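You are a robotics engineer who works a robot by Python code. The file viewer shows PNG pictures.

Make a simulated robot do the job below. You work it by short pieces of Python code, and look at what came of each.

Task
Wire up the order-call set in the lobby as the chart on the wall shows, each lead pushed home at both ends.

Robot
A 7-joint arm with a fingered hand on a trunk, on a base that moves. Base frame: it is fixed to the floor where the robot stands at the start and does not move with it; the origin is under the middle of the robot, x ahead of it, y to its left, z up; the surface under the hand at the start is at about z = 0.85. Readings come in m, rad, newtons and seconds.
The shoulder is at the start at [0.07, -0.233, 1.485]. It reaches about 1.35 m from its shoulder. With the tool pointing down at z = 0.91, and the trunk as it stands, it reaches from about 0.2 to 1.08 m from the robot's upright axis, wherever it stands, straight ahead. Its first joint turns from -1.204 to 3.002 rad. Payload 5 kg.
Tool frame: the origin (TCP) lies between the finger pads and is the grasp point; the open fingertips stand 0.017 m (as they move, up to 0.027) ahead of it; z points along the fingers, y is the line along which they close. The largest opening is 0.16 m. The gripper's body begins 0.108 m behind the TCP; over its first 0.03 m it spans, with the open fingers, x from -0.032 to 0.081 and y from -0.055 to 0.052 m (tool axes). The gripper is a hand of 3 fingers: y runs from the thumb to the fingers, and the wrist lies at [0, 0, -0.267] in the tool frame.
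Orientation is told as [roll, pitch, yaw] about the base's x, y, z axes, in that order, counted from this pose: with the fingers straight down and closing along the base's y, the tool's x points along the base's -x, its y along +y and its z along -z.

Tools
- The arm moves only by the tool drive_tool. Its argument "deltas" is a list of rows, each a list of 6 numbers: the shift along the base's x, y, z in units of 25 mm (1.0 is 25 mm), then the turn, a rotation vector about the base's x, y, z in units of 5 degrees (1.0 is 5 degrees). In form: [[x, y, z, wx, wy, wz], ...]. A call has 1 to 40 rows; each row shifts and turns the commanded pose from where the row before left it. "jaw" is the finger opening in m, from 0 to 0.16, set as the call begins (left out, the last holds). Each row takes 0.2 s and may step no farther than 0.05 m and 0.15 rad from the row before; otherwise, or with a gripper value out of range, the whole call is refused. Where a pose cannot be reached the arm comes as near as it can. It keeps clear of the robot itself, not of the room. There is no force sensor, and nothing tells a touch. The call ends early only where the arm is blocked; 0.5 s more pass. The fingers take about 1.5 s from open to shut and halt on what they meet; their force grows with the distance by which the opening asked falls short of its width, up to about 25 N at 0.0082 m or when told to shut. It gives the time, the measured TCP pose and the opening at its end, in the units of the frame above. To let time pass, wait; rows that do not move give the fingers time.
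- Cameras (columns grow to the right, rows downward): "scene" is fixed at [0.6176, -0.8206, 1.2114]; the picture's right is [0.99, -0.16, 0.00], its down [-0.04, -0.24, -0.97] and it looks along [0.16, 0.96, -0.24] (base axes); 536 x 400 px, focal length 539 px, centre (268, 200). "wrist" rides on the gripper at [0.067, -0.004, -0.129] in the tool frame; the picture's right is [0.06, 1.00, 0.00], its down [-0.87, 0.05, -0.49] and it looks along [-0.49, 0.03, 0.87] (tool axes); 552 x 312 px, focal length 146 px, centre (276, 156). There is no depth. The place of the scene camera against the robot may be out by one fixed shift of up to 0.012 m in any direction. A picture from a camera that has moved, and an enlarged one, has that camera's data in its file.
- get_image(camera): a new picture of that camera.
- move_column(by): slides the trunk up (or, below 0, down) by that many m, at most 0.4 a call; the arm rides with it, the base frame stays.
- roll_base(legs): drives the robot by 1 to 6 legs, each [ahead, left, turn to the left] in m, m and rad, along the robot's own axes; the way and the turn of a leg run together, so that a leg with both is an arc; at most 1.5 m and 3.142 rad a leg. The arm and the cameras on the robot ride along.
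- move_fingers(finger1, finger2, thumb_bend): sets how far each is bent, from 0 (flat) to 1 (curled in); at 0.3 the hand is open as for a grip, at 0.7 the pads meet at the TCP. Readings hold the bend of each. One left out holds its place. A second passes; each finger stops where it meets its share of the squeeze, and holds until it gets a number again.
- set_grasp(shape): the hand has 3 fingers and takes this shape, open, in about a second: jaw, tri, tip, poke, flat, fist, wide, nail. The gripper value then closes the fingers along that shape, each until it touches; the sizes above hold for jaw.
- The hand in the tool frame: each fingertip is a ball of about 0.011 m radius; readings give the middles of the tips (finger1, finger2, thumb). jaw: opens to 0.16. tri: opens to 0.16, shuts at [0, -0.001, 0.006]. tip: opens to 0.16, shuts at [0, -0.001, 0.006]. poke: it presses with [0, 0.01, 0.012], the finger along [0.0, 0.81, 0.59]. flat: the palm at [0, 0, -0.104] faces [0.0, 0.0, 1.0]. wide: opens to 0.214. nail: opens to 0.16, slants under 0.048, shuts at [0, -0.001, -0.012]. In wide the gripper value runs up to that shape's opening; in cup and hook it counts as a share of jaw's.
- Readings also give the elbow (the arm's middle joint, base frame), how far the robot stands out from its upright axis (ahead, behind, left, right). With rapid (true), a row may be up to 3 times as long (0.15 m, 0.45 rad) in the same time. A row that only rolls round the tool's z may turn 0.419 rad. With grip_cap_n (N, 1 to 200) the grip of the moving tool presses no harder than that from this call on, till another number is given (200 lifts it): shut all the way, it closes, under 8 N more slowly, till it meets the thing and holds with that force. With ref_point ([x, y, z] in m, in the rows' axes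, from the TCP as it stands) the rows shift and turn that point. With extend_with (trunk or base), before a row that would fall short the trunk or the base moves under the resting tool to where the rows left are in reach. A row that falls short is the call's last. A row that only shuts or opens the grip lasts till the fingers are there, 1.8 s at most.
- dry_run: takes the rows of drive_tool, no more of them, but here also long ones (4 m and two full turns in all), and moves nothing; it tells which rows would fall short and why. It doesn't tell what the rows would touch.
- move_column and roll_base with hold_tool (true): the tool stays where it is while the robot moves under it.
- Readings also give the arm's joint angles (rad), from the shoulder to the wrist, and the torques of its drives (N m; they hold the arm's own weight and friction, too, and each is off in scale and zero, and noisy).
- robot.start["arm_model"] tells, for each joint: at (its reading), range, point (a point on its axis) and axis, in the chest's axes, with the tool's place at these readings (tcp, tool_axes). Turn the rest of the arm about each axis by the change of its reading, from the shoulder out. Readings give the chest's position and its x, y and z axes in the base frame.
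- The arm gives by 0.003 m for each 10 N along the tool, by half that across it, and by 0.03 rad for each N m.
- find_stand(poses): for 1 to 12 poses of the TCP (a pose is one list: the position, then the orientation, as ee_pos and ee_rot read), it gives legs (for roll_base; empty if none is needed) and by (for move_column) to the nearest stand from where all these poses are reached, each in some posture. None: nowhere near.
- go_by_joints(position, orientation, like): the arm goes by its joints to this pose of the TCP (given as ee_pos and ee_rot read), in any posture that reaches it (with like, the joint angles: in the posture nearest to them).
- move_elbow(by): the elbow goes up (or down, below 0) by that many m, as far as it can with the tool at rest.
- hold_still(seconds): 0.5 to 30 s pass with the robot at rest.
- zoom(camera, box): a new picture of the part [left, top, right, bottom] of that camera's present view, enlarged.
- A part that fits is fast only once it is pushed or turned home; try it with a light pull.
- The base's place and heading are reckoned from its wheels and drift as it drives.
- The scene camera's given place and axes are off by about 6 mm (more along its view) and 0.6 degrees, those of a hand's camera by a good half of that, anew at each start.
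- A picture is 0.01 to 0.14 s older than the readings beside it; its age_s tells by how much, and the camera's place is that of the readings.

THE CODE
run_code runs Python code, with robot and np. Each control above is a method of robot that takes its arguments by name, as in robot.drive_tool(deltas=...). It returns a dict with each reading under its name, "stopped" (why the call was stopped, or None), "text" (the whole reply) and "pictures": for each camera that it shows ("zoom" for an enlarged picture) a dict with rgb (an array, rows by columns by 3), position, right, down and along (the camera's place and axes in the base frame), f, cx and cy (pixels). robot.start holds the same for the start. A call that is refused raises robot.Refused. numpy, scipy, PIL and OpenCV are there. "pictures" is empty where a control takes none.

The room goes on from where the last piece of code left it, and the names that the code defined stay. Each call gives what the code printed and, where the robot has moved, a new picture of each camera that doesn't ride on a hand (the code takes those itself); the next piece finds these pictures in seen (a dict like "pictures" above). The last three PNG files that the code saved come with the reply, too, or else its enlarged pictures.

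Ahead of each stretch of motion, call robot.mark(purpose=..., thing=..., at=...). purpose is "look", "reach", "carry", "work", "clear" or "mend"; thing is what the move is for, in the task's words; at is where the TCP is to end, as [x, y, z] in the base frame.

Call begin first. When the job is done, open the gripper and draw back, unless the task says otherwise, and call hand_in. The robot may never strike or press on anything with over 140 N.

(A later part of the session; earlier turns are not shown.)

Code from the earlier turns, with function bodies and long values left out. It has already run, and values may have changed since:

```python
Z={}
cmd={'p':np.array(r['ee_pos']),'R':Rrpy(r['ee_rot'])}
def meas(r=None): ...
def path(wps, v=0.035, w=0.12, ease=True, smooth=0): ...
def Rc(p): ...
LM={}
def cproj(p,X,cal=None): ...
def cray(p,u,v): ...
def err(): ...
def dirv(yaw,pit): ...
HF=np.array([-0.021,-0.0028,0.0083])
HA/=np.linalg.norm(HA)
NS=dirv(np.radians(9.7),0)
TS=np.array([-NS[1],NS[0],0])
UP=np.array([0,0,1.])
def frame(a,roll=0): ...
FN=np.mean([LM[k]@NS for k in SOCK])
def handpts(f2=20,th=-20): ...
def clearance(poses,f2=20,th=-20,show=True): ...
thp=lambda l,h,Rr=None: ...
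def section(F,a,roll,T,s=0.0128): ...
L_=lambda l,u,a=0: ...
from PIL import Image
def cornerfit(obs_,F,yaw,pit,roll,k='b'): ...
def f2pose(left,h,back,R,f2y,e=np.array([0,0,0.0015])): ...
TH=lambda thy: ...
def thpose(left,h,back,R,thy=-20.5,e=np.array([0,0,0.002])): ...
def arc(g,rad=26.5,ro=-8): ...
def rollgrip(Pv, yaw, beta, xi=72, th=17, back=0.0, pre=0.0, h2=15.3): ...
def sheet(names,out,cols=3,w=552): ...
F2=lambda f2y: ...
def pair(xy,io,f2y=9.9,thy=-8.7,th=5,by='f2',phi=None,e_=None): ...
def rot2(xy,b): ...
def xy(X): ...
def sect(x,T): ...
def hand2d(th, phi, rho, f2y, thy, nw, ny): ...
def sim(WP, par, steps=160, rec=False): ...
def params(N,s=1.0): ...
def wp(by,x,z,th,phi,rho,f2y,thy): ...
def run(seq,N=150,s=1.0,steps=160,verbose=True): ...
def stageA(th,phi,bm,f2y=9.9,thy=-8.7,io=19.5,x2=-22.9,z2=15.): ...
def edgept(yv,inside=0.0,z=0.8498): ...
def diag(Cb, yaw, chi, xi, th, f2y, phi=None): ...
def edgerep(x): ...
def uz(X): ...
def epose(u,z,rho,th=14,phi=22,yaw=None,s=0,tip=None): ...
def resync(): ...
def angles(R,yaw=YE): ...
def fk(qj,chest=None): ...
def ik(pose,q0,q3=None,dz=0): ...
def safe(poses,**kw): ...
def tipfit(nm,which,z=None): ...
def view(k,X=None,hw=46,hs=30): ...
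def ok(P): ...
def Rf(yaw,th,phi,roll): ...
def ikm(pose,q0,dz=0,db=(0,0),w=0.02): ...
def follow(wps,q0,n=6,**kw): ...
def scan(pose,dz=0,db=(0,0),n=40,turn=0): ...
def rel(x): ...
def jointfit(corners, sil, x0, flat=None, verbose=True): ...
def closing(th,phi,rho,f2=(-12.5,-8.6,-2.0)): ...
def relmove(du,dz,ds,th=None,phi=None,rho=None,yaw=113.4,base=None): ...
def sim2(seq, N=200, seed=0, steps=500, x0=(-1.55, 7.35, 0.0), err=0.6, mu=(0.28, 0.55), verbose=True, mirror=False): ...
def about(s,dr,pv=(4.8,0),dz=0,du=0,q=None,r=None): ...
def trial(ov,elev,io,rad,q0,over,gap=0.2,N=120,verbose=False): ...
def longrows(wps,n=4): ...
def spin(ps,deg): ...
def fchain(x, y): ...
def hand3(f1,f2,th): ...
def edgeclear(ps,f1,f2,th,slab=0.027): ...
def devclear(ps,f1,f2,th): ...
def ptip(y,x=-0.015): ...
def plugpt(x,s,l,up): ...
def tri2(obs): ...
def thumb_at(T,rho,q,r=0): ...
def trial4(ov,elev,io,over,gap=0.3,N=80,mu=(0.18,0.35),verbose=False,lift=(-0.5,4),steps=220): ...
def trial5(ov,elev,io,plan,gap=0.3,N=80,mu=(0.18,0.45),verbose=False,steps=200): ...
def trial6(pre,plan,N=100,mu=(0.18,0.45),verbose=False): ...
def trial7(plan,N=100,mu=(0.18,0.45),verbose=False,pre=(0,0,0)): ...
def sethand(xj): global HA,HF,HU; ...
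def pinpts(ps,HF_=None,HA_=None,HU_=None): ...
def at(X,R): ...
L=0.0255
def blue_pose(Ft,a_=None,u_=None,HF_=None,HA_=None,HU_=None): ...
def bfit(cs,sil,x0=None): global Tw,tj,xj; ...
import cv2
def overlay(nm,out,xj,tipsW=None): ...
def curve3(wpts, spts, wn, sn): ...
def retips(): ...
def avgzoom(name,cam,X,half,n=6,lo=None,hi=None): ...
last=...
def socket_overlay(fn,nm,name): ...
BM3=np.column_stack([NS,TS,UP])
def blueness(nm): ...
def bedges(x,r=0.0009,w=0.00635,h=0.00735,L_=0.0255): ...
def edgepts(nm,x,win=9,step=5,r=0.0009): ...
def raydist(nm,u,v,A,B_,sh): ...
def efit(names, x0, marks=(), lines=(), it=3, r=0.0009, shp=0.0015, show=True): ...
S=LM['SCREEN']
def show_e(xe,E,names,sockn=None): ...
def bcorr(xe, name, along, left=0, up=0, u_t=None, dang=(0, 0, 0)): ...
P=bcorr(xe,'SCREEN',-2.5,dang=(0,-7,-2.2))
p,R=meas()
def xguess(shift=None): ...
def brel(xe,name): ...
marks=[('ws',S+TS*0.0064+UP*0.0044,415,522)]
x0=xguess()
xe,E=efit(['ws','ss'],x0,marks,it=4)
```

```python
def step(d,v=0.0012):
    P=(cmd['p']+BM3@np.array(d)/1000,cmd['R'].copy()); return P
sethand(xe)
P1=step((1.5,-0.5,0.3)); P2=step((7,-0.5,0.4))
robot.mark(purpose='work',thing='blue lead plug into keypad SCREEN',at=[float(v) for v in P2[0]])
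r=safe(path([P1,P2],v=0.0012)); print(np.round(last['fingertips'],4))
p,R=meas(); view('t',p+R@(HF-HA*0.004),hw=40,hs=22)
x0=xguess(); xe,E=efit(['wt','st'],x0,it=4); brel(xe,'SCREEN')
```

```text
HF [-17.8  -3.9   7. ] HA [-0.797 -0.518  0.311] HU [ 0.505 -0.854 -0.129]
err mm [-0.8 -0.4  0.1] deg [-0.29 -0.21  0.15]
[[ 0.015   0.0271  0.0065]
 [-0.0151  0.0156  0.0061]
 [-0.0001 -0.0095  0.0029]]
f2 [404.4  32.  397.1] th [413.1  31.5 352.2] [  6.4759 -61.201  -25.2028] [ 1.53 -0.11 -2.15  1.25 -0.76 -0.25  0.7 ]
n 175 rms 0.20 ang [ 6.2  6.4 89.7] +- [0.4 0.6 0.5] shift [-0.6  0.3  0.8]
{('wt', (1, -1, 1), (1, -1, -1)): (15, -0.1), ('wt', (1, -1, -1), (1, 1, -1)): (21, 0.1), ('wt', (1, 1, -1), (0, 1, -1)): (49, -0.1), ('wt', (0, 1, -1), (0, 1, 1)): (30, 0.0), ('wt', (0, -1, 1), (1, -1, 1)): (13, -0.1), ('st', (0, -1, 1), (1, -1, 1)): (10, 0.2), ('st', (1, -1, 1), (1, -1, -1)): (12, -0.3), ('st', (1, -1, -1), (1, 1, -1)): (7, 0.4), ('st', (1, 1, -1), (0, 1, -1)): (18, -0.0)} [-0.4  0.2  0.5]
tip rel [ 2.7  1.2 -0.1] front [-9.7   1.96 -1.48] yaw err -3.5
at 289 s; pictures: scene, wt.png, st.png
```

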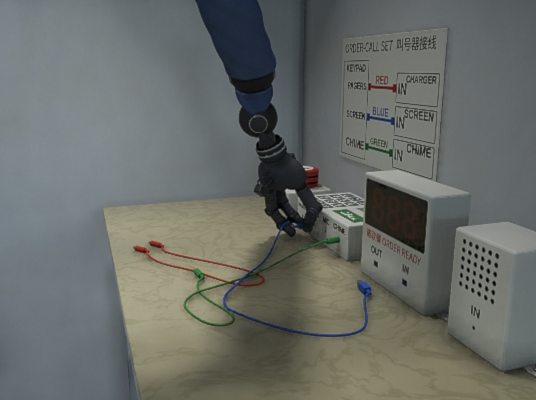

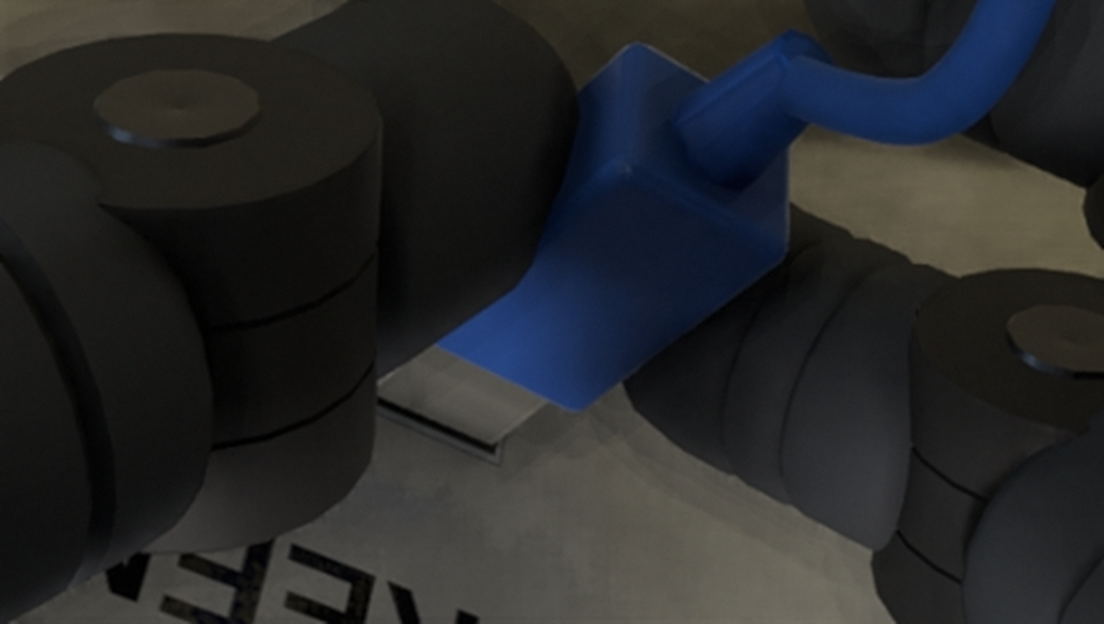

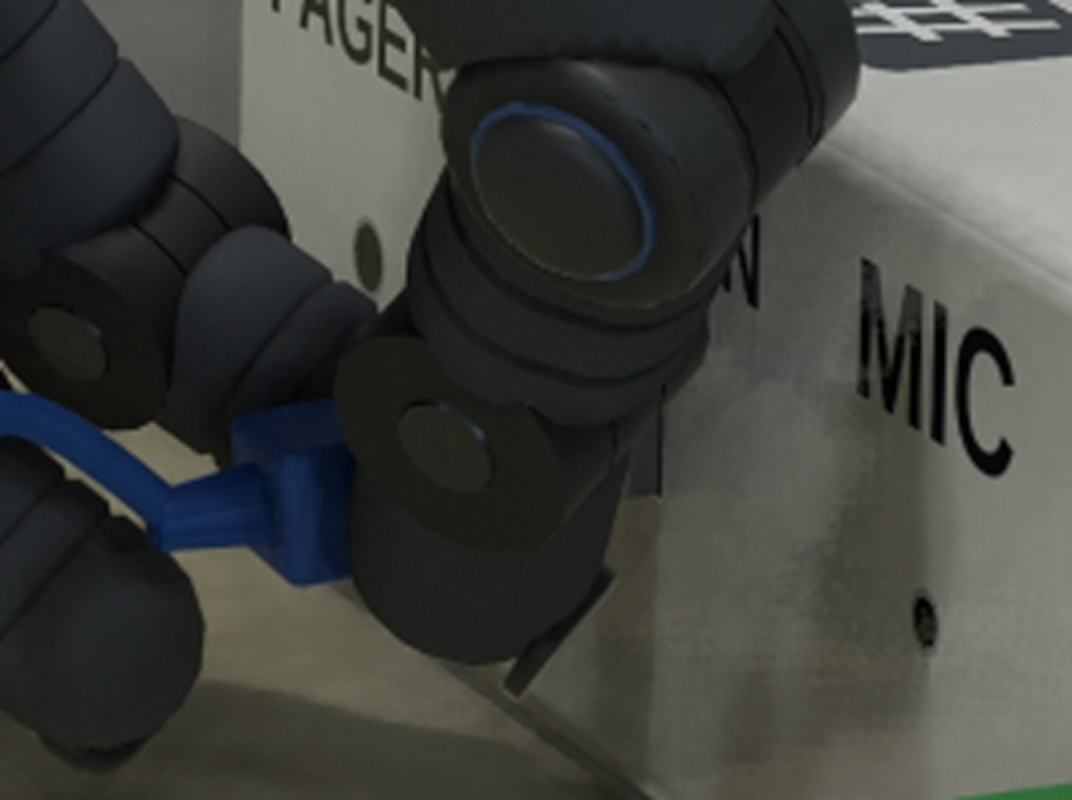

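```python
marks=[('wt',S+TS*0.0064+UP*0.0044,496,458)]
xe,E=efit(['wt','st'],xe,marks,it=2,show=False); brel(xe,'SCREEN')
P1=step((0.5,-0.4,0.7)); P2=step((2.5,-0.6,1.6)); P3=step((3.5,-0.8,3.0)); P4=step((5.5,-0.9,3.3))
robot.mark(purpose='work',thing='blue lead plug into keypad SCREEN',at=[float(v) for v in P4[0]])
r=safe(path([P1,P2,P3,P4],v=0.0009)); print(np.round(last['fingertips'],4))
p,R=meas(); view('u',p+R@(HF-HA*0.004),hw=40,hs=22)
x0=xguess(); x0[4]-=0.05; xe,E=efit(['wu','su'],x0,it=4); brel(xe,'SCREEN')
```

```text
n 179 rms 0.34 ang [ 6.5  5.4 89.9] +- [0.4 0.6 0.5] shift [-0.5 -1.1  0.7]
tip rel [ 2.   -0.4  -0.08] front [-10.42   0.29  -1.27] yaw err -3.2
err mm [ 0.4 -0.9  0. ] deg [-0.25 -0.25  0.26]
[[ 0.015   0.0271  0.0065]
 [-0.0151  0.0156  0.0061]
 [-0.0001 -0.008   0.0028]]
f2 [411.   35.2 395.5] th [419.8  34.7 350.6] [  6.5521 -61.1097 -25.2411] [ 1.53 -0.11 -2.15  1.24 -0.76 -0.24  0.69]
Traceback (most recent call last):
  File "code256", line 7, in <module>
    x0=xguess(); x0[4]-=0.05; xe,E=efit(['wu','su'],x0,it=4); brel(xe,'SCREEN')
                                   ~~~~^^^^^^^^^^^^^^^^^^^^^
  File "code250", line 38, in efit
    sd=np.sqrt(np.diag(np.linalg.inv(s.jac.T@s.jac)))
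                       ~~~~~~~~~~~~~^^^^^^^^^^^^^^^
numpy.linalg.LinAlgError: Singular matrix
at 291 s; pictures: scene, wu.png, su.png
```

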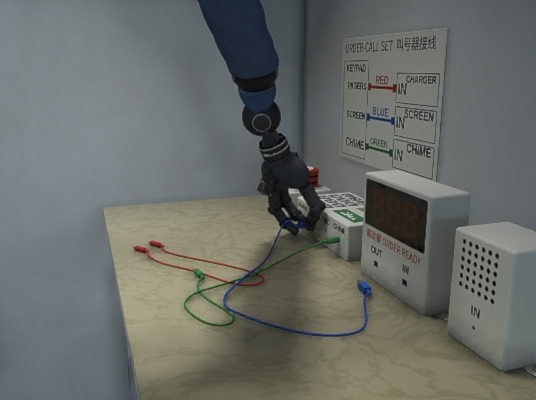

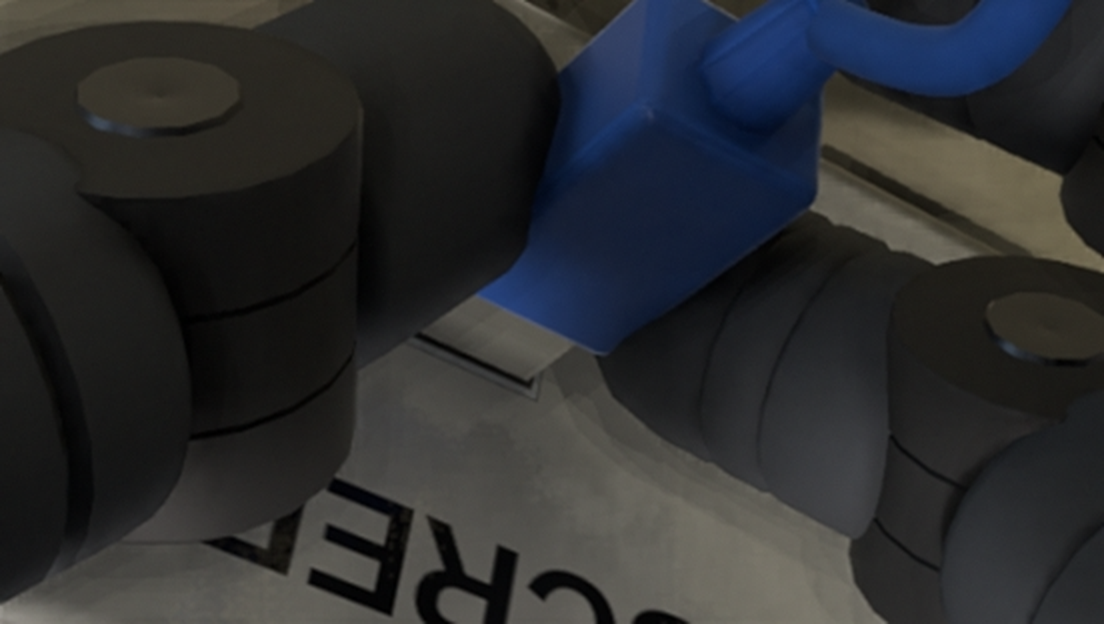

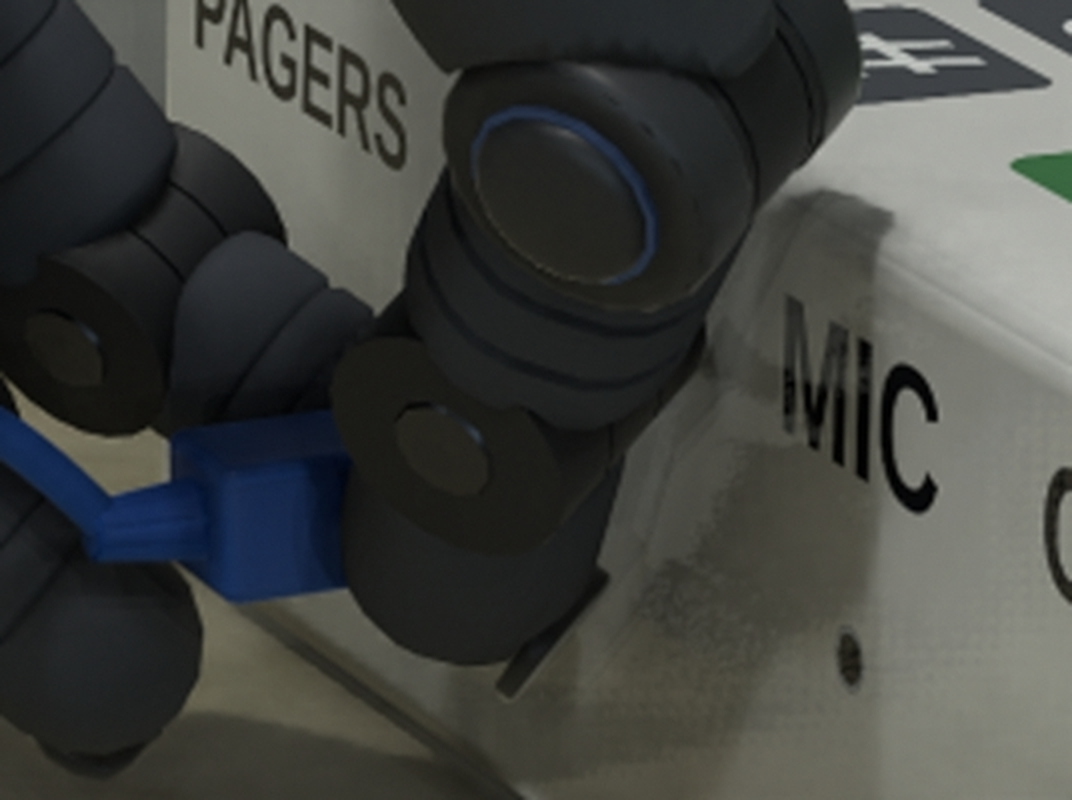

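```python
x0=xe.copy(); x0[4]=0.02; x0[2]+=0.001; x0[6:9]=0
cs=[('wu',L,1,1,647,113),('wu',L,1,-1,816,203),('wu',0,1,-1,603,355),('su',L,1,1,222,472),('su',L,-1,1,232,603),('su',L,1,-1,172,433)]
sil=[('wu',2,530,25),('wu',2,559,90),('wu',1,630,405),('wu',1,690,450),('su',2,345,540),('su',2,385,630),('su',2,470,664)]
xj,Tw,tj=jointfit(cs,sil,x0[:6])
marks=[('wu',S+TS*0.0064+UP*0.0044,532,391)]
xe,E=efit(['wu','su'],xj,marks,it=4); brel(xe,'SCREEN'); show_e(xe,E,['wu','su'],'SCREEN')
avgzoom('wv','wrist',S+UP*0.003,14,n=4,lo=0,hi=110)
```

```text
plug [416.8  35.4 375.6] [ 8.1  1.7 88.4] hand shift [-0.7  0.2  0.4] tips [[-14.8, 15.1, 5.9], [0.3, -10.2, 3.4]] rms 0.59
f2 uz [412.4  36.1 391.7] left/up/behind [  1.3 -15.9   4.8]
th uz [411.8  34.9 362.1] left/up/behind [-0.7 13.6  4.7]
chi 120 gap -0.6 | xi 132 gap -3.2 | iota 86.0 | th_eff 23.2
  s 0 [[416.9, 41.5], [417.2, 28.8], [416.8, 29.2]] (BL,BR,TR)
  s 0.0128 [[404.1, 41.1], [404.4, 28.5], [404.0, 28.9]] (BL,BR,TR)
  s 0.0255 [[391.4, 40.8], [391.7, 28.1], [391.4, 28.5]] (BL,BR,TR)
n 198 rms 0.30 ang [ 7.7  2.2 90.1] +- [0.4 0.4 0.5] shift [-1.1  1.4  0.5]
{('wu', (1, -1, 1), (1, -1, -1)): (6, -0.0), ('wu', (1, -1, -1), (1, 1, -1)): (24, 0.1), ('wu', (1, 1, -1), (0, 1, -1)): (49, -0.2), ('wu', (0, 1, -1), (0, 1, 1)): (27, 0.0), ('wu', (0, -1, 1), (1, -1, 1)): (20, -0.2), ('su', (0, -1, 1), (1, -1, 1)): (22, 0.0), ('su', (1, -1, 1), (1, -1, -1)): (12, -0.5), ('su', (1, -1, -1), (1, 1, -1)): (9, 0.2), ('su', (1, 1, -1), (0, 1, -1)): (29, -0.0)} [ 0.4 -2.  -0.7  1.   0.3]
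tip rel [ 2.98 -0.6  -0.01] front [-9.5  -0.16 -0.48] yaw err -2.0
at 291 s; pictures: a.png, b.png, wv.png
```

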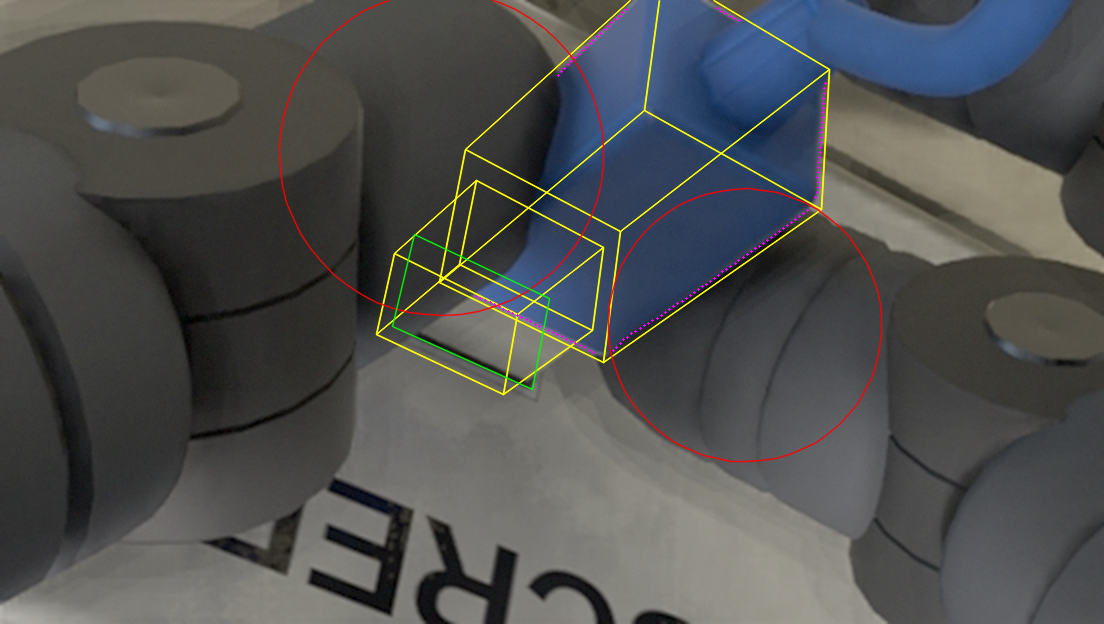

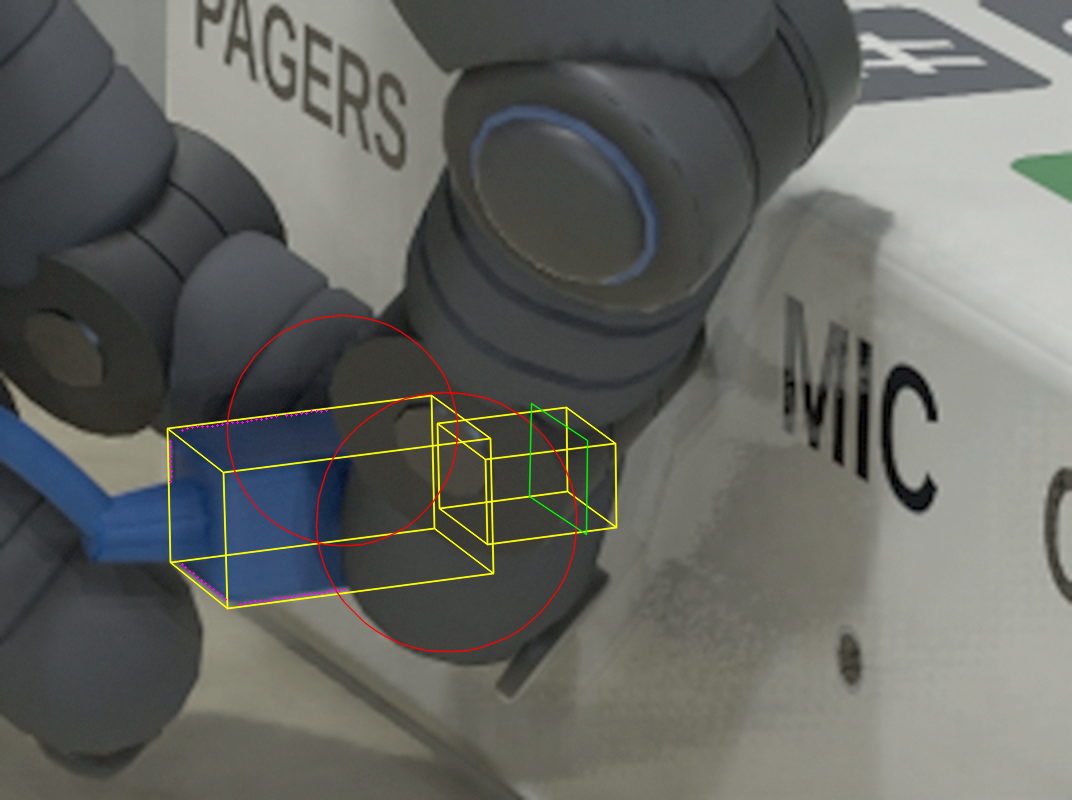

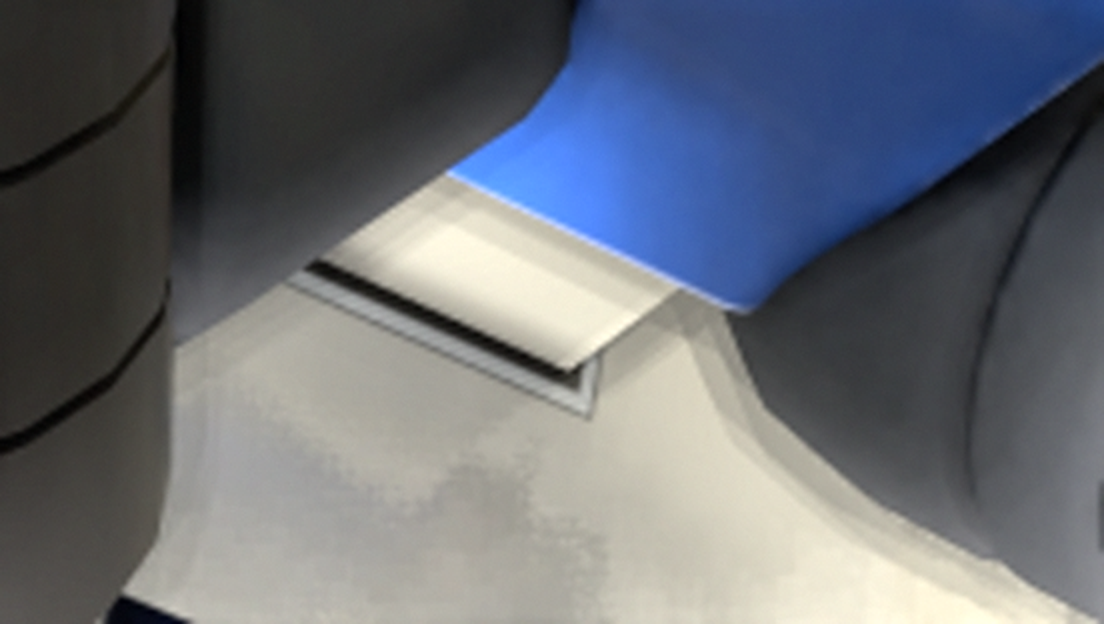

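```python
def torq(n=8):
    return np.array(last['joint torques'])
T0=torq(); print(T0, last['text'][:200])
xe_prev=xe.copy()
P1=step((-3.5,0,0))
robot.mark(purpose='work',thing='blue lead plug in keypad SCREEN (light pull)',at=[float(v) for v in P1[0]])
r=safe(path([P1],v=0.0009)); print(np.round(last['fingertips'],4), torq())
p,R=meas(); view('u',p+R@(HF-HA*0.008),hw=40,hs=22)
```

```text
[61.61  0.86 15.54 -4.38  1.41 -1.43  0.25] clock: 291.4
ee_pos: [0.8812, 0.2705, 0.8863]
ee_rot: [-0.128, -0.437, 0.725]
finger_gap: 0.0241
shape: fingers
bend: [0.62, 0.67, 0.71]
fingertips: [[0.015, 0.0271, 0.0065], [-0.0151, 0.0156, 0.0061]
err mm [ 0.2  1.  -0.8] deg [-0.25 -0.25  0.26]
[[ 0.015   0.0271  0.0065]
 [-0.0151  0.0156  0.0061]
 [ 0.0002 -0.0084  0.003 ]] [58.32  0.46 15.52 -2.33  1.83 -0.89  0.29]
f2 [407.6  34.4 397.4] th [416.3  33.9 352.5] [  6.5521 -61.1097 -25.2411] [ 1.53 -0.1  -2.14  1.25 -0.76 -0.25  0.7 ]
at 293 s; pictures: scene, wu.png, su.png
```

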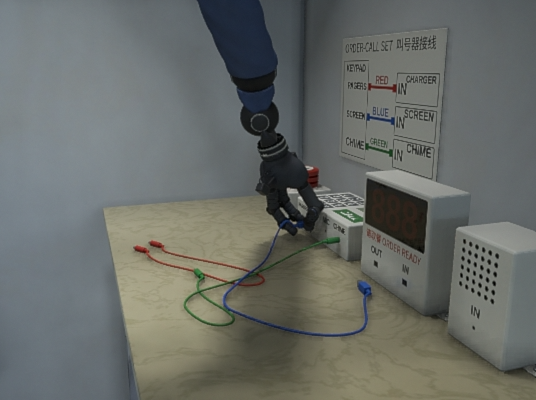

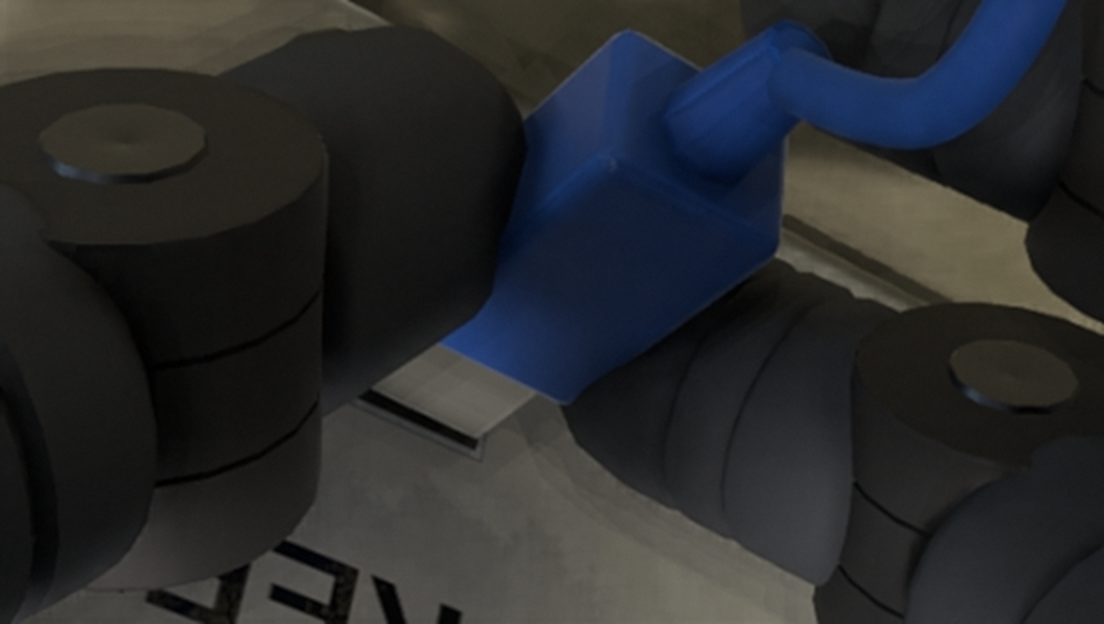

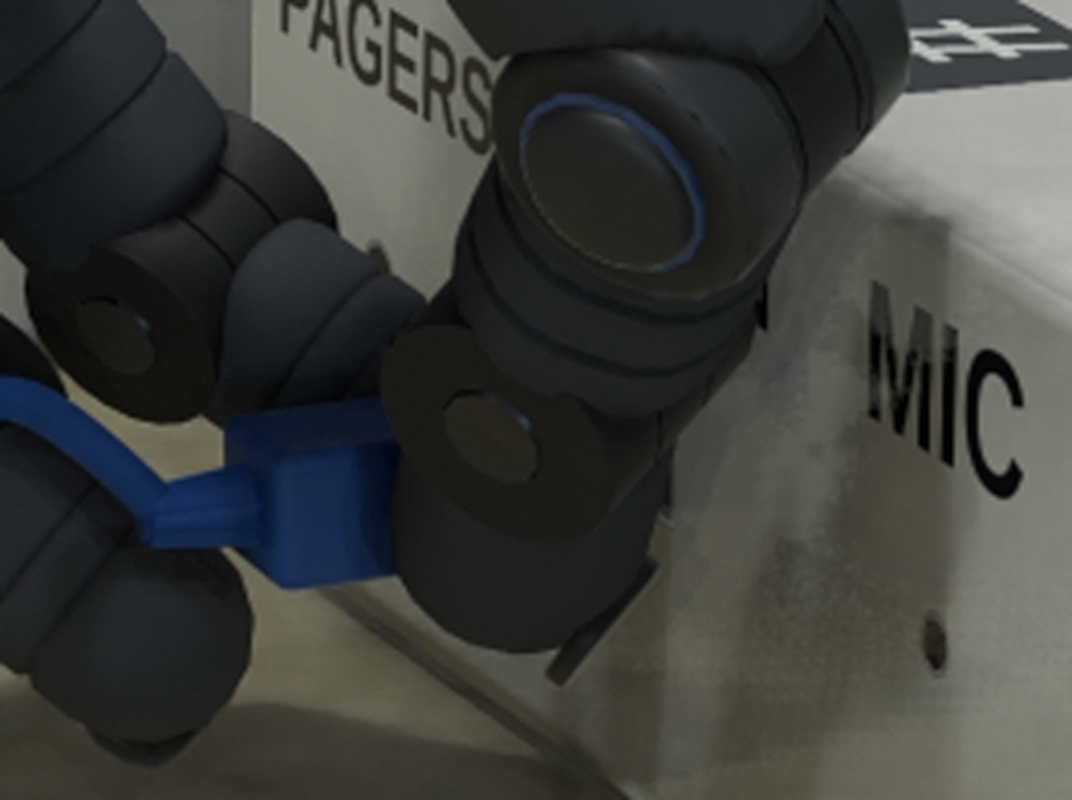

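```python
robot.mark(purpose='mend',thing='blue lead plug (tighten the pinch)',at=[float(v) for v in cmd['p']])
last=robot.move_fingers(finger2=0.705); print(last['stopped'],np.round(np.array(last['fingertips'])*1000,1).tolist(),last['bend'])
last=robot.hold_still(seconds=1.0); print(np.round(np.array(last['fingertips'])*1000,1).tolist(),last['bend'],torq(),np.round(err()*1000,1))
p,R=meas(); view('v',p+R@(HF-HA*0.012),hw=40,hs=22)
```

```text
None [[14.9, 28.4, 7.3], [-14.6, 17.8, 7.1], [0.5, -6.7, 2.2]] [0.61, 0.66, 0.71]
[[15.0, 26.3, 6.5], [-15.4, 12.2, 6.6], [0.4, -11.5, 2.4]] [0.62, 0.69, 0.69] [58.95 -0.37 15.37 -4.47  1.32 -0.94  0.22] [ 0.1  1.2 -1. ]
f2 [407.5  34.2 397.6] th [416.3  33.7 352.7] [  6.5521 -61.1097 -25.2411] [ 1.53 -0.11 -2.14  1.25 -0.76 -0.25  0.7 ]
at 295 s; pictures: scene, wv.png, sv.png
```

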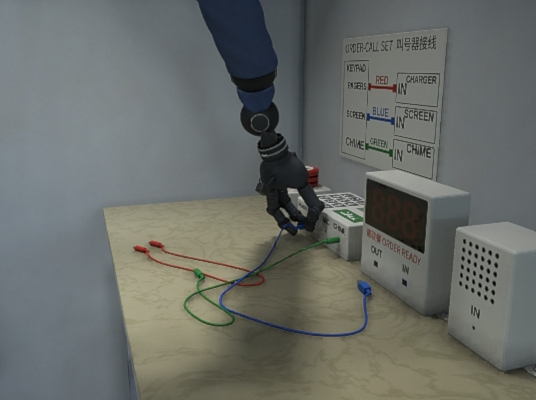

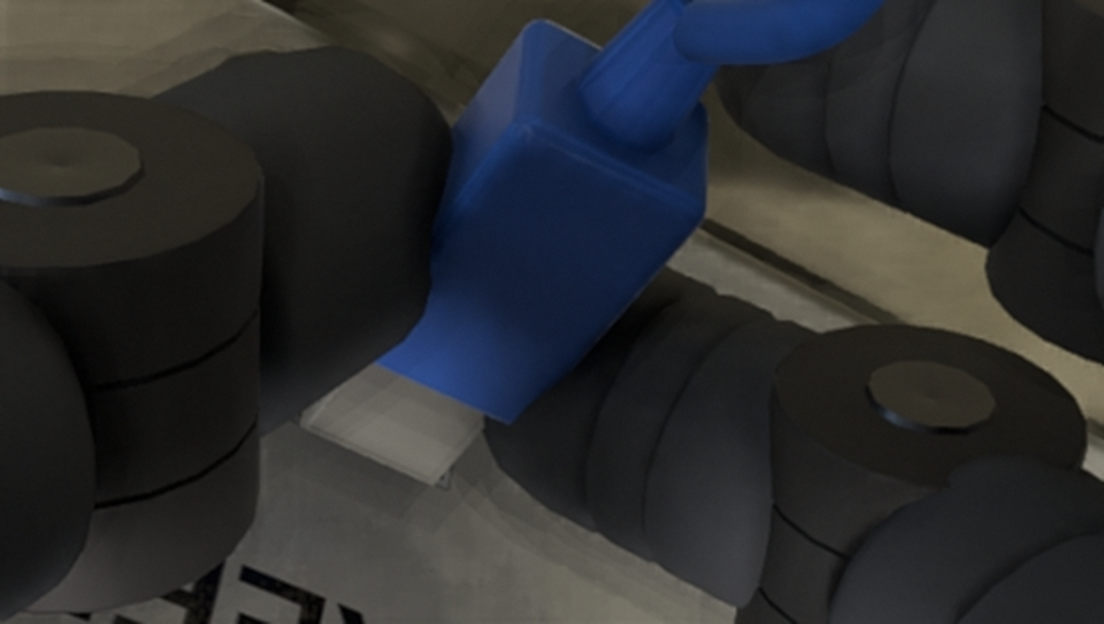

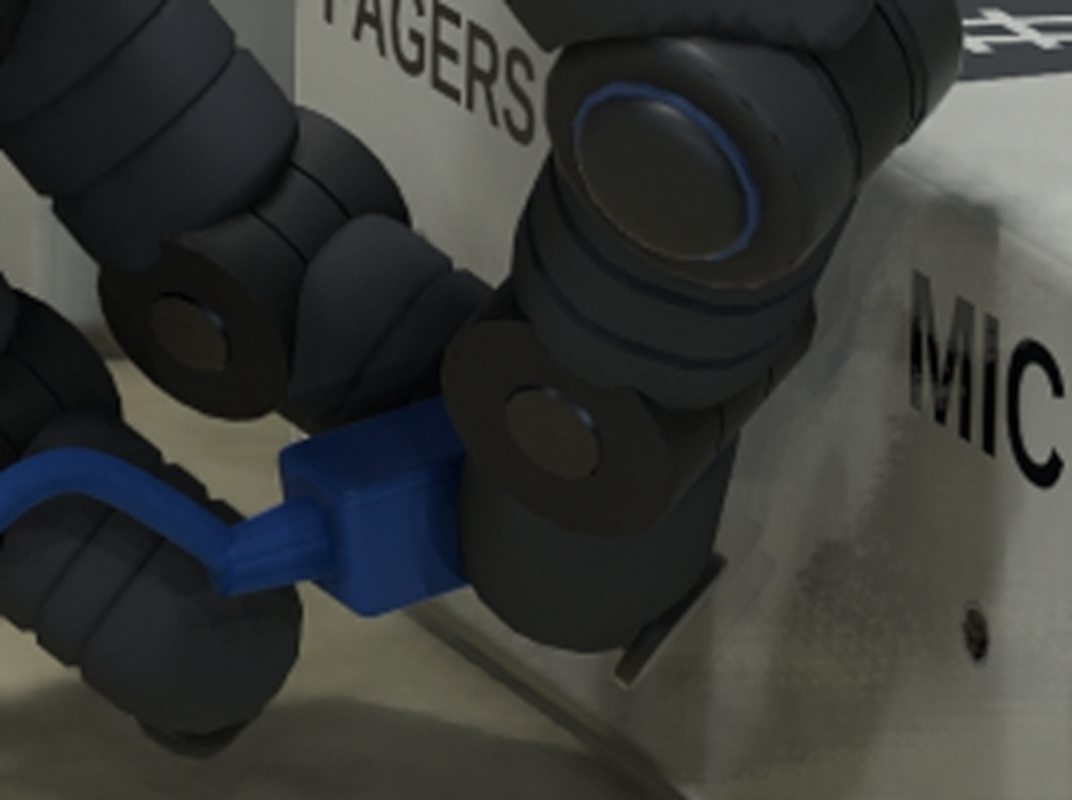

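```python
x0=xe.copy(); x0[4]=0.22; x0[:3]-=NS*0.003; x0[6:9]=0
cs=[('wv',L,1,1,522,128),('wv',L,-1,1,538,18),('wv',L,1,-1,703,217),('wv',0,1,-1,513,424),('sv',L,1,1,335,492),('sv',L,-1,1,367,617),('sv',L,1,-1,280,452)]
sil=[('wv',2,420,85),('wv',2,452,150),('wv',1,500,475),('wv',1,560,515),('sv',2,460,530),('sv',2,500,618),('sv',2,585,652)]
xj,Tw,tj=jointfit(cs,sil,x0[:6])
marks=[('wv',S+TS*0.0064+UP*0.0044,443,484)]
xe,E=efit(['wv','sv'],xj,marks,it=4); brel(xe,'SCREEN'); show_e(xe,E,['wv','sv'],'SCREEN'); sethand(xe)
print(devclear((meas()[0]+xe[6:9],meas()[1]),26,12,-11.5))
```

```text
plug [415.2  35.6 376.4] [12.2 10.  90.3] hand shift [-1.4  0.2 -0.2] tips [[-15.6, 9.1, 5.4], [-0.4, -14.0, 3.4]] rms 1.00
f2 uz [411.4  36.  389. ] left/up/behind [  0.9 -12.8   3. ]
th uz [410.   34.  361.4] left/up/behind [-0.5 14.7  6. ]
chi 135 gap -2.7 | xi 129 gap -2.2 | iota 87.2 | th_eff 15.4
  s 0 [[413.7, 41.9], [415.9, 29.4], [416.6, 29.3]] (BL,BR,TR)
  s 0.0128 [[401.1, 39.7], [403.3, 27.2], [404.0, 27.1]] (BL,BR,TR)
  s 0.0255 [[388.6, 37.4], [390.8, 24.9], [391.5, 24.9]] (BL,BR,TR)
n 212 rms 0.35 ang [13.1 10.2 92.4] +- [0.4 0.5 0.5] shift [-1.8 -1.1  0.1]
{('wv', (1, -1, 1), (1, -1, -1)): (13, -0.1), ('wv', (1, -1, -1), (1, 1, -1)): (20, 0.2), ('wv', (1, 1, -1), (0, 1, -1)): (46, -0.2), ('wv', (0, 1, -1), (0, 1, 1)): (30, -0.0), ('wv', (0, -1, 1), (1, -1, 1)): (26, -0.1), ('sv', (0, -1, 1), (1, -1, 1)): (21, -0.1), ('sv', (1, -1, 1), (1, -1, -1)): (14, -0.2), ('sv', (1, -1, -1), (1, 1, -1)): (9, 0.0), ('sv', (1, 1, -1), (0, 1, -1)): (32, -0.0), ('sv', (0, 1, -1), (0, 1, 1)): (1, 0.3)} [ 0.3 -3.7 -1.2 -0.7  0. ]
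tip rel [-0.11 -1.2   2.71] front [-12.39  -1.92   0.49] yaw err 3.4
HF [-12.2  -3.3   5.6] HA [-0.859 -0.439  0.263] HU [ 0.443 -0.895 -0.047]
{'keypad': (4.3, 'thN'), 'top': (4.4, 'f1N')}
at 295 s; pictures: a.png, b.png
```

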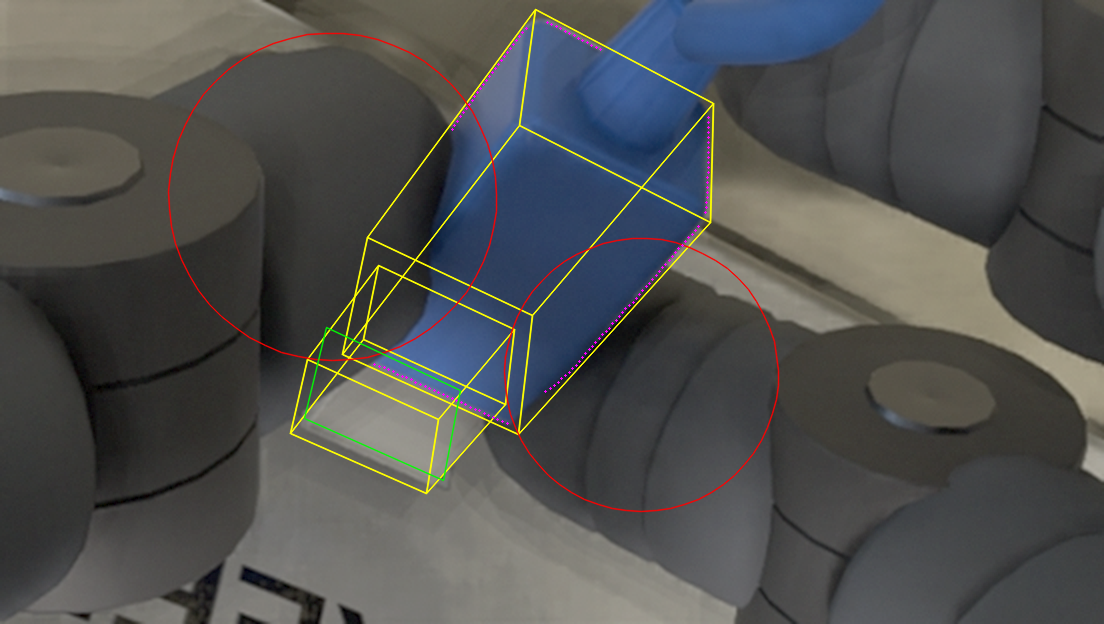

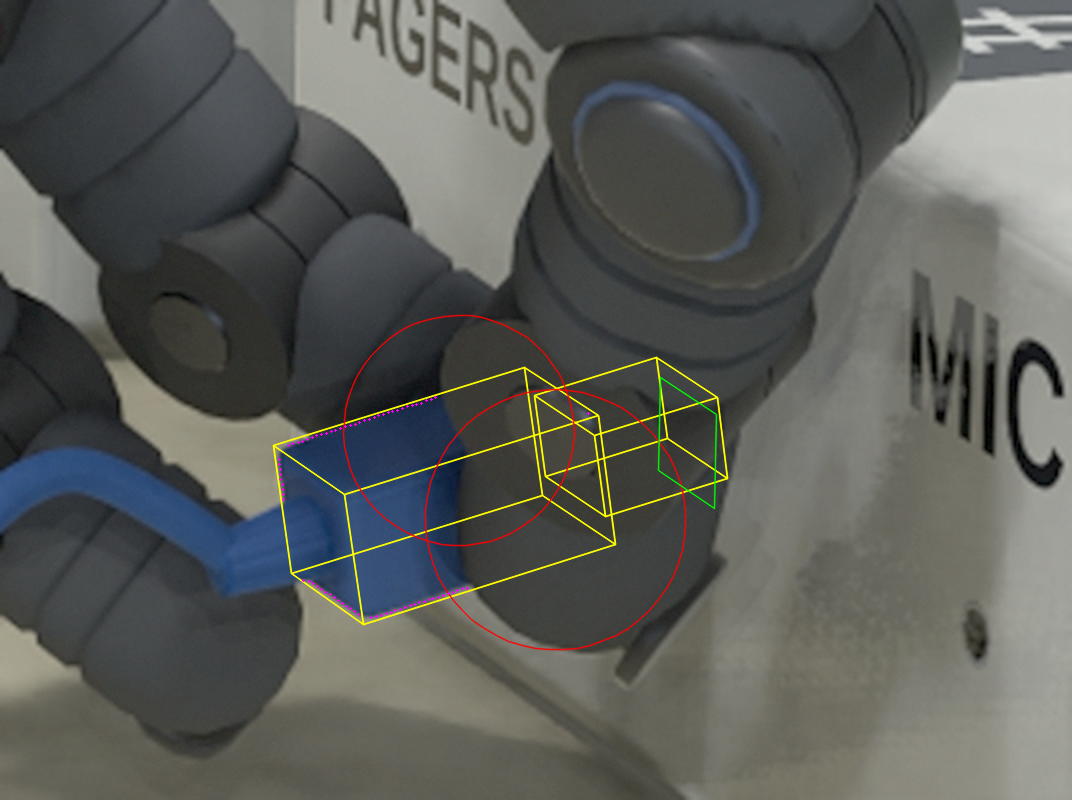

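```python
ks=list(Z); print(len(ks)); C=LM['CHIME']
sel=[]
for k in ks:
    z=Z[k]
    try:
        u,v=cproj(z,C); H,W=np.asarray(z['rgb']).shape[:2]
        if 0<u<2*W and 0<v<2*H and W==536 and z['f']>2500: sel.append(k)
    except Exception as ex: pass
print(sel)
ims=[]
for k in sel:
    z=Z[k]; u,v=cproj(z,C); sc=2*z['f']/1.03*0.001
    im=Image.fromarray(np.asarray(z['rgb']).astype(np.uint8)).resize((1072,800)).crop((int(u-75*sc),int(v-30*sc),int(u+15*sc),int(v+25*sc))).resize((360,220)); im=np.array(im); cv2.putText(im,k,(5,18),0,0.6,(255,255,0),1); ims.append(im)
while len(ims)%4: ims.append(np.zeros_like(ims[0]))
Image.fromarray(np.vstack([np.hstack(ims[i:i+4]) for i in range(0,len(ims),4)])).save('a.png')
```

```text
136
['s_key', 's_g', 'sr']
at 295 s; pictures: a.png
```

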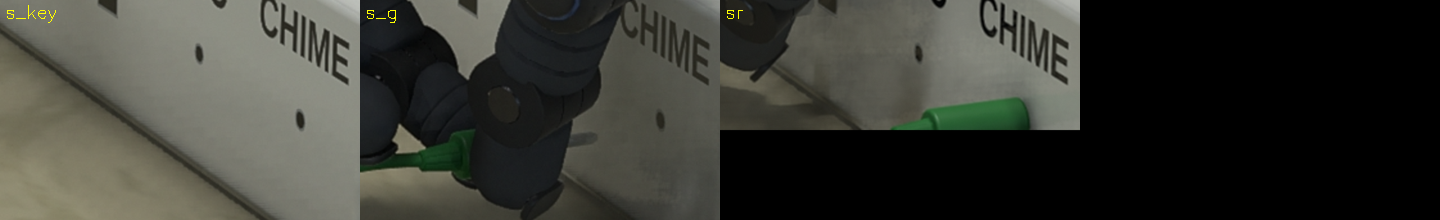

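```python
import linecache
P=bcorr(xe,'SCREEN',-1.0,dang=(0,-8,0)); print(angles(P[1],9.7),np.round((P[0]-cmd['p'])@BM3*1000,1),devclear((P[0]+err()+xe[6:9],P[1]),26,12,-11.5))
Pd=(P[0]+NS*0.0055+UP*0.0024,P[1]); print(devclear((Pd[0]+err()+xe[6:9],Pd[1]),26,12,-11.5))
robot.mark(purpose='work',thing='blue lead plug into keypad SCREEN',at=[float(v) for v in Pd[0]])
r=safe(path([step((-1,0,0)),P],v=0.0012,w=0.02)); print(np.round(last['fingertips'],4),torq())
p,R=meas(); view('w',p+R@(HF-HA*0.006),hw=40,hs=22)
```

```text
[23.0898 27.1936  3.0946] [-1.2  2.8 -1.6] {'keypad': (6.2, 'f2N'), 'top': (3.1, 'f1N')}
{'keypad': (0.7, 'f2N'), 'top': (5.5, 'f1N')}
err mm [0.8 0.  0.2] deg [-0.35 -0.11 -0.04]
[[ 0.0152  0.0279  0.0072]
 [-0.0149  0.0138  0.0064]
 [-0.0005 -0.009   0.003 ]] [57.61 -0.73 14.03 -2.62  1.09 -0.56 -0.02]
f2 [408.5  32.5 398.6] th [414.1  33.7 353.3] [  2.5584 -63.7782 -23.1573] [ 1.52 -0.15 -2.13  1.19 -0.86 -0.22  0.75]
at 298 s; pictures: scene, ww.png, sw.png
```

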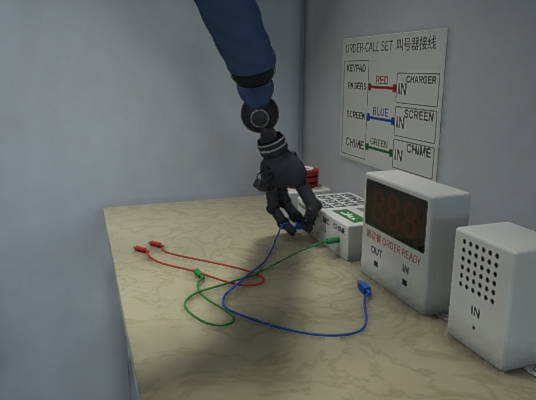

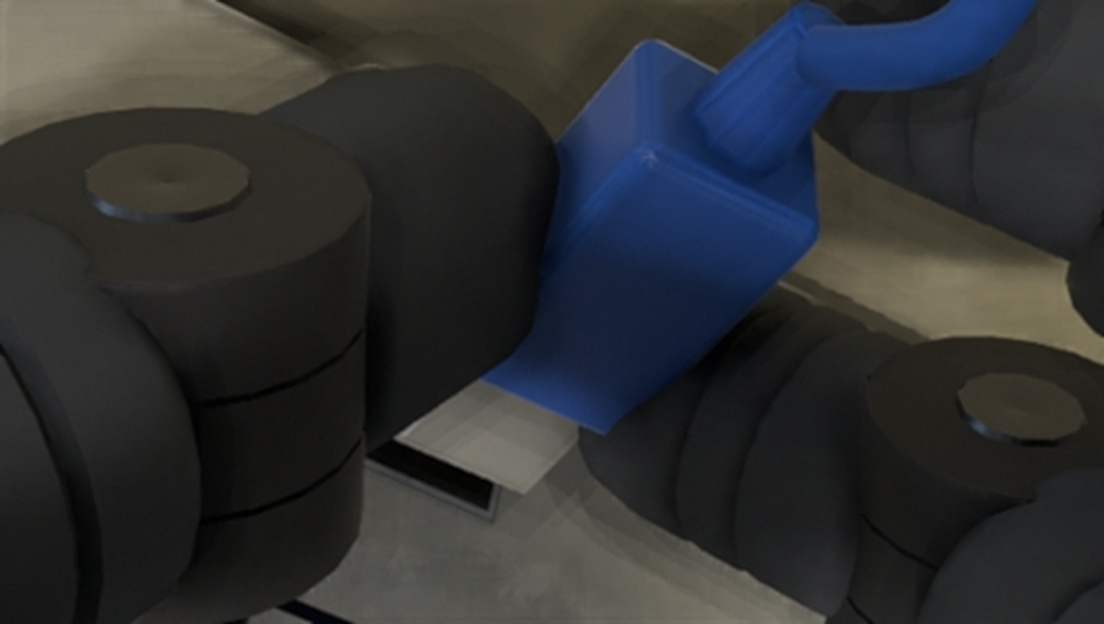

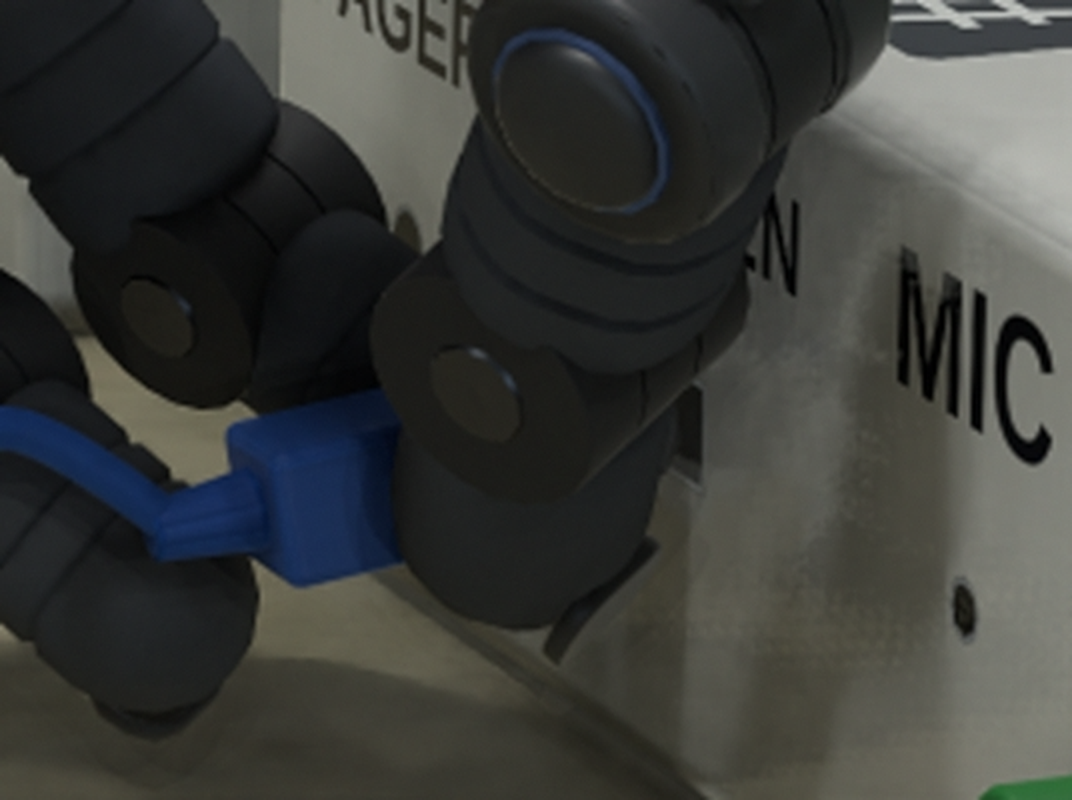

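```python
x0=xguess(); 
cs=[('ww',L,1,1,646,152),('ww',L,-1,1,648,39),('ww',L,1,-1,818,238),('ww',0,1,-1,607,433),('sw',L,1,1,275,460),('sw',L,-1,1,297,587),('sw',L,1,-1,226,430)]
sil=[('ww',2,525,102),('ww',2,558,170),('ww',1,582,460),('ww',1,640,515),('sw',2,393,500),('sw',2,430,592),('sw',2,520,629)]
xj,Tw,tj=jointfit(cs,sil,x0[:6])
marks=[('ww',S+TS*0.0064+UP*0.0044,488,512)]
xe,E=efit(['ww','sw'],xj,marks,it=4); brel(xe,'SCREEN'); show_e(xe,E,['ww','sw'],'SCREEN'); sethand(xe)
retips()
```

```text
plug [413.9  32.8 380.5] [ 6.   7.5 85.1] hand shift [-0.7  0.2  0.3] tips [[-14.8, 13.6, 6.2], [-0.1, -9.2, 4.1]] rms 0.61
f2 uz [410.3  33.3 393.5] left/up/behind [  2.  -12.6   4.3]
th uz [407.1  32.9 366.4] left/up/behind [-0.4 14.5  5.9]
chi 130 gap -3.7 | xi 129 gap -2.3 | iota 84.8 | th_eff 15.5
  s 0 [[413.6, 38.5], [415.2, 26.0], [414.1, 27.2]] (BL,BR,TR)
  s 0.0128 [[401.0, 36.8], [402.5, 24.3], [401.5, 25.5]] (BL,BR,TR)
  s 0.0255 [[388.4, 35.2], [390.0, 22.6], [388.9, 23.9]] (BL,BR,TR)
n 203 rms 0.24 ang [ 6.7  8.2 86.7] +- [0.4 0.5 0.4] shift [-1.1 -1.1  0.6]
{('ww', (0, 1, -1), (0, 1, 1)): (28, -0.0), ('ww', (0, -1, 1), (1, -1, 1)): (27, -0.1), ('ww', (1, -1, 1), (1, -1, -1)): (14, -0.0), ('ww', (1, -1, -1), (1, 1, -1)): (21, 0.1), ('ww', (1, 1, -1), (0, 1, -1)): (43, -0.2), ('sw', (0, -1, 1), (1, -1, 1)): (21, 0.0), ('sw', (1, -1, 1), (1, -1, -1)): (11, -0.4), ('sw', (1, -1, -1), (1, 1, -1)): (8, 0.2), ('sw', (1, 1, -1), (0, 1, -1)): (30, -0.0)} [ 0.2 -0.9 -0.7 -0.7  0.4]
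tip rel [-1.44  1.65 -0.03] front [-13.8    2.29  -1.82] yaw err -3.0
HF [-11.9   1.    6.8] HA [-0.839 -0.48   0.255] HU [ 0.466 -0.877 -0.119]
tips [[14.8, 27.2, 7.0], [-15.3, 13.4, 5.8], [-0.4, -9.6, 2.8]]
at 298 s; pictures: scene, a.png, b.png
```

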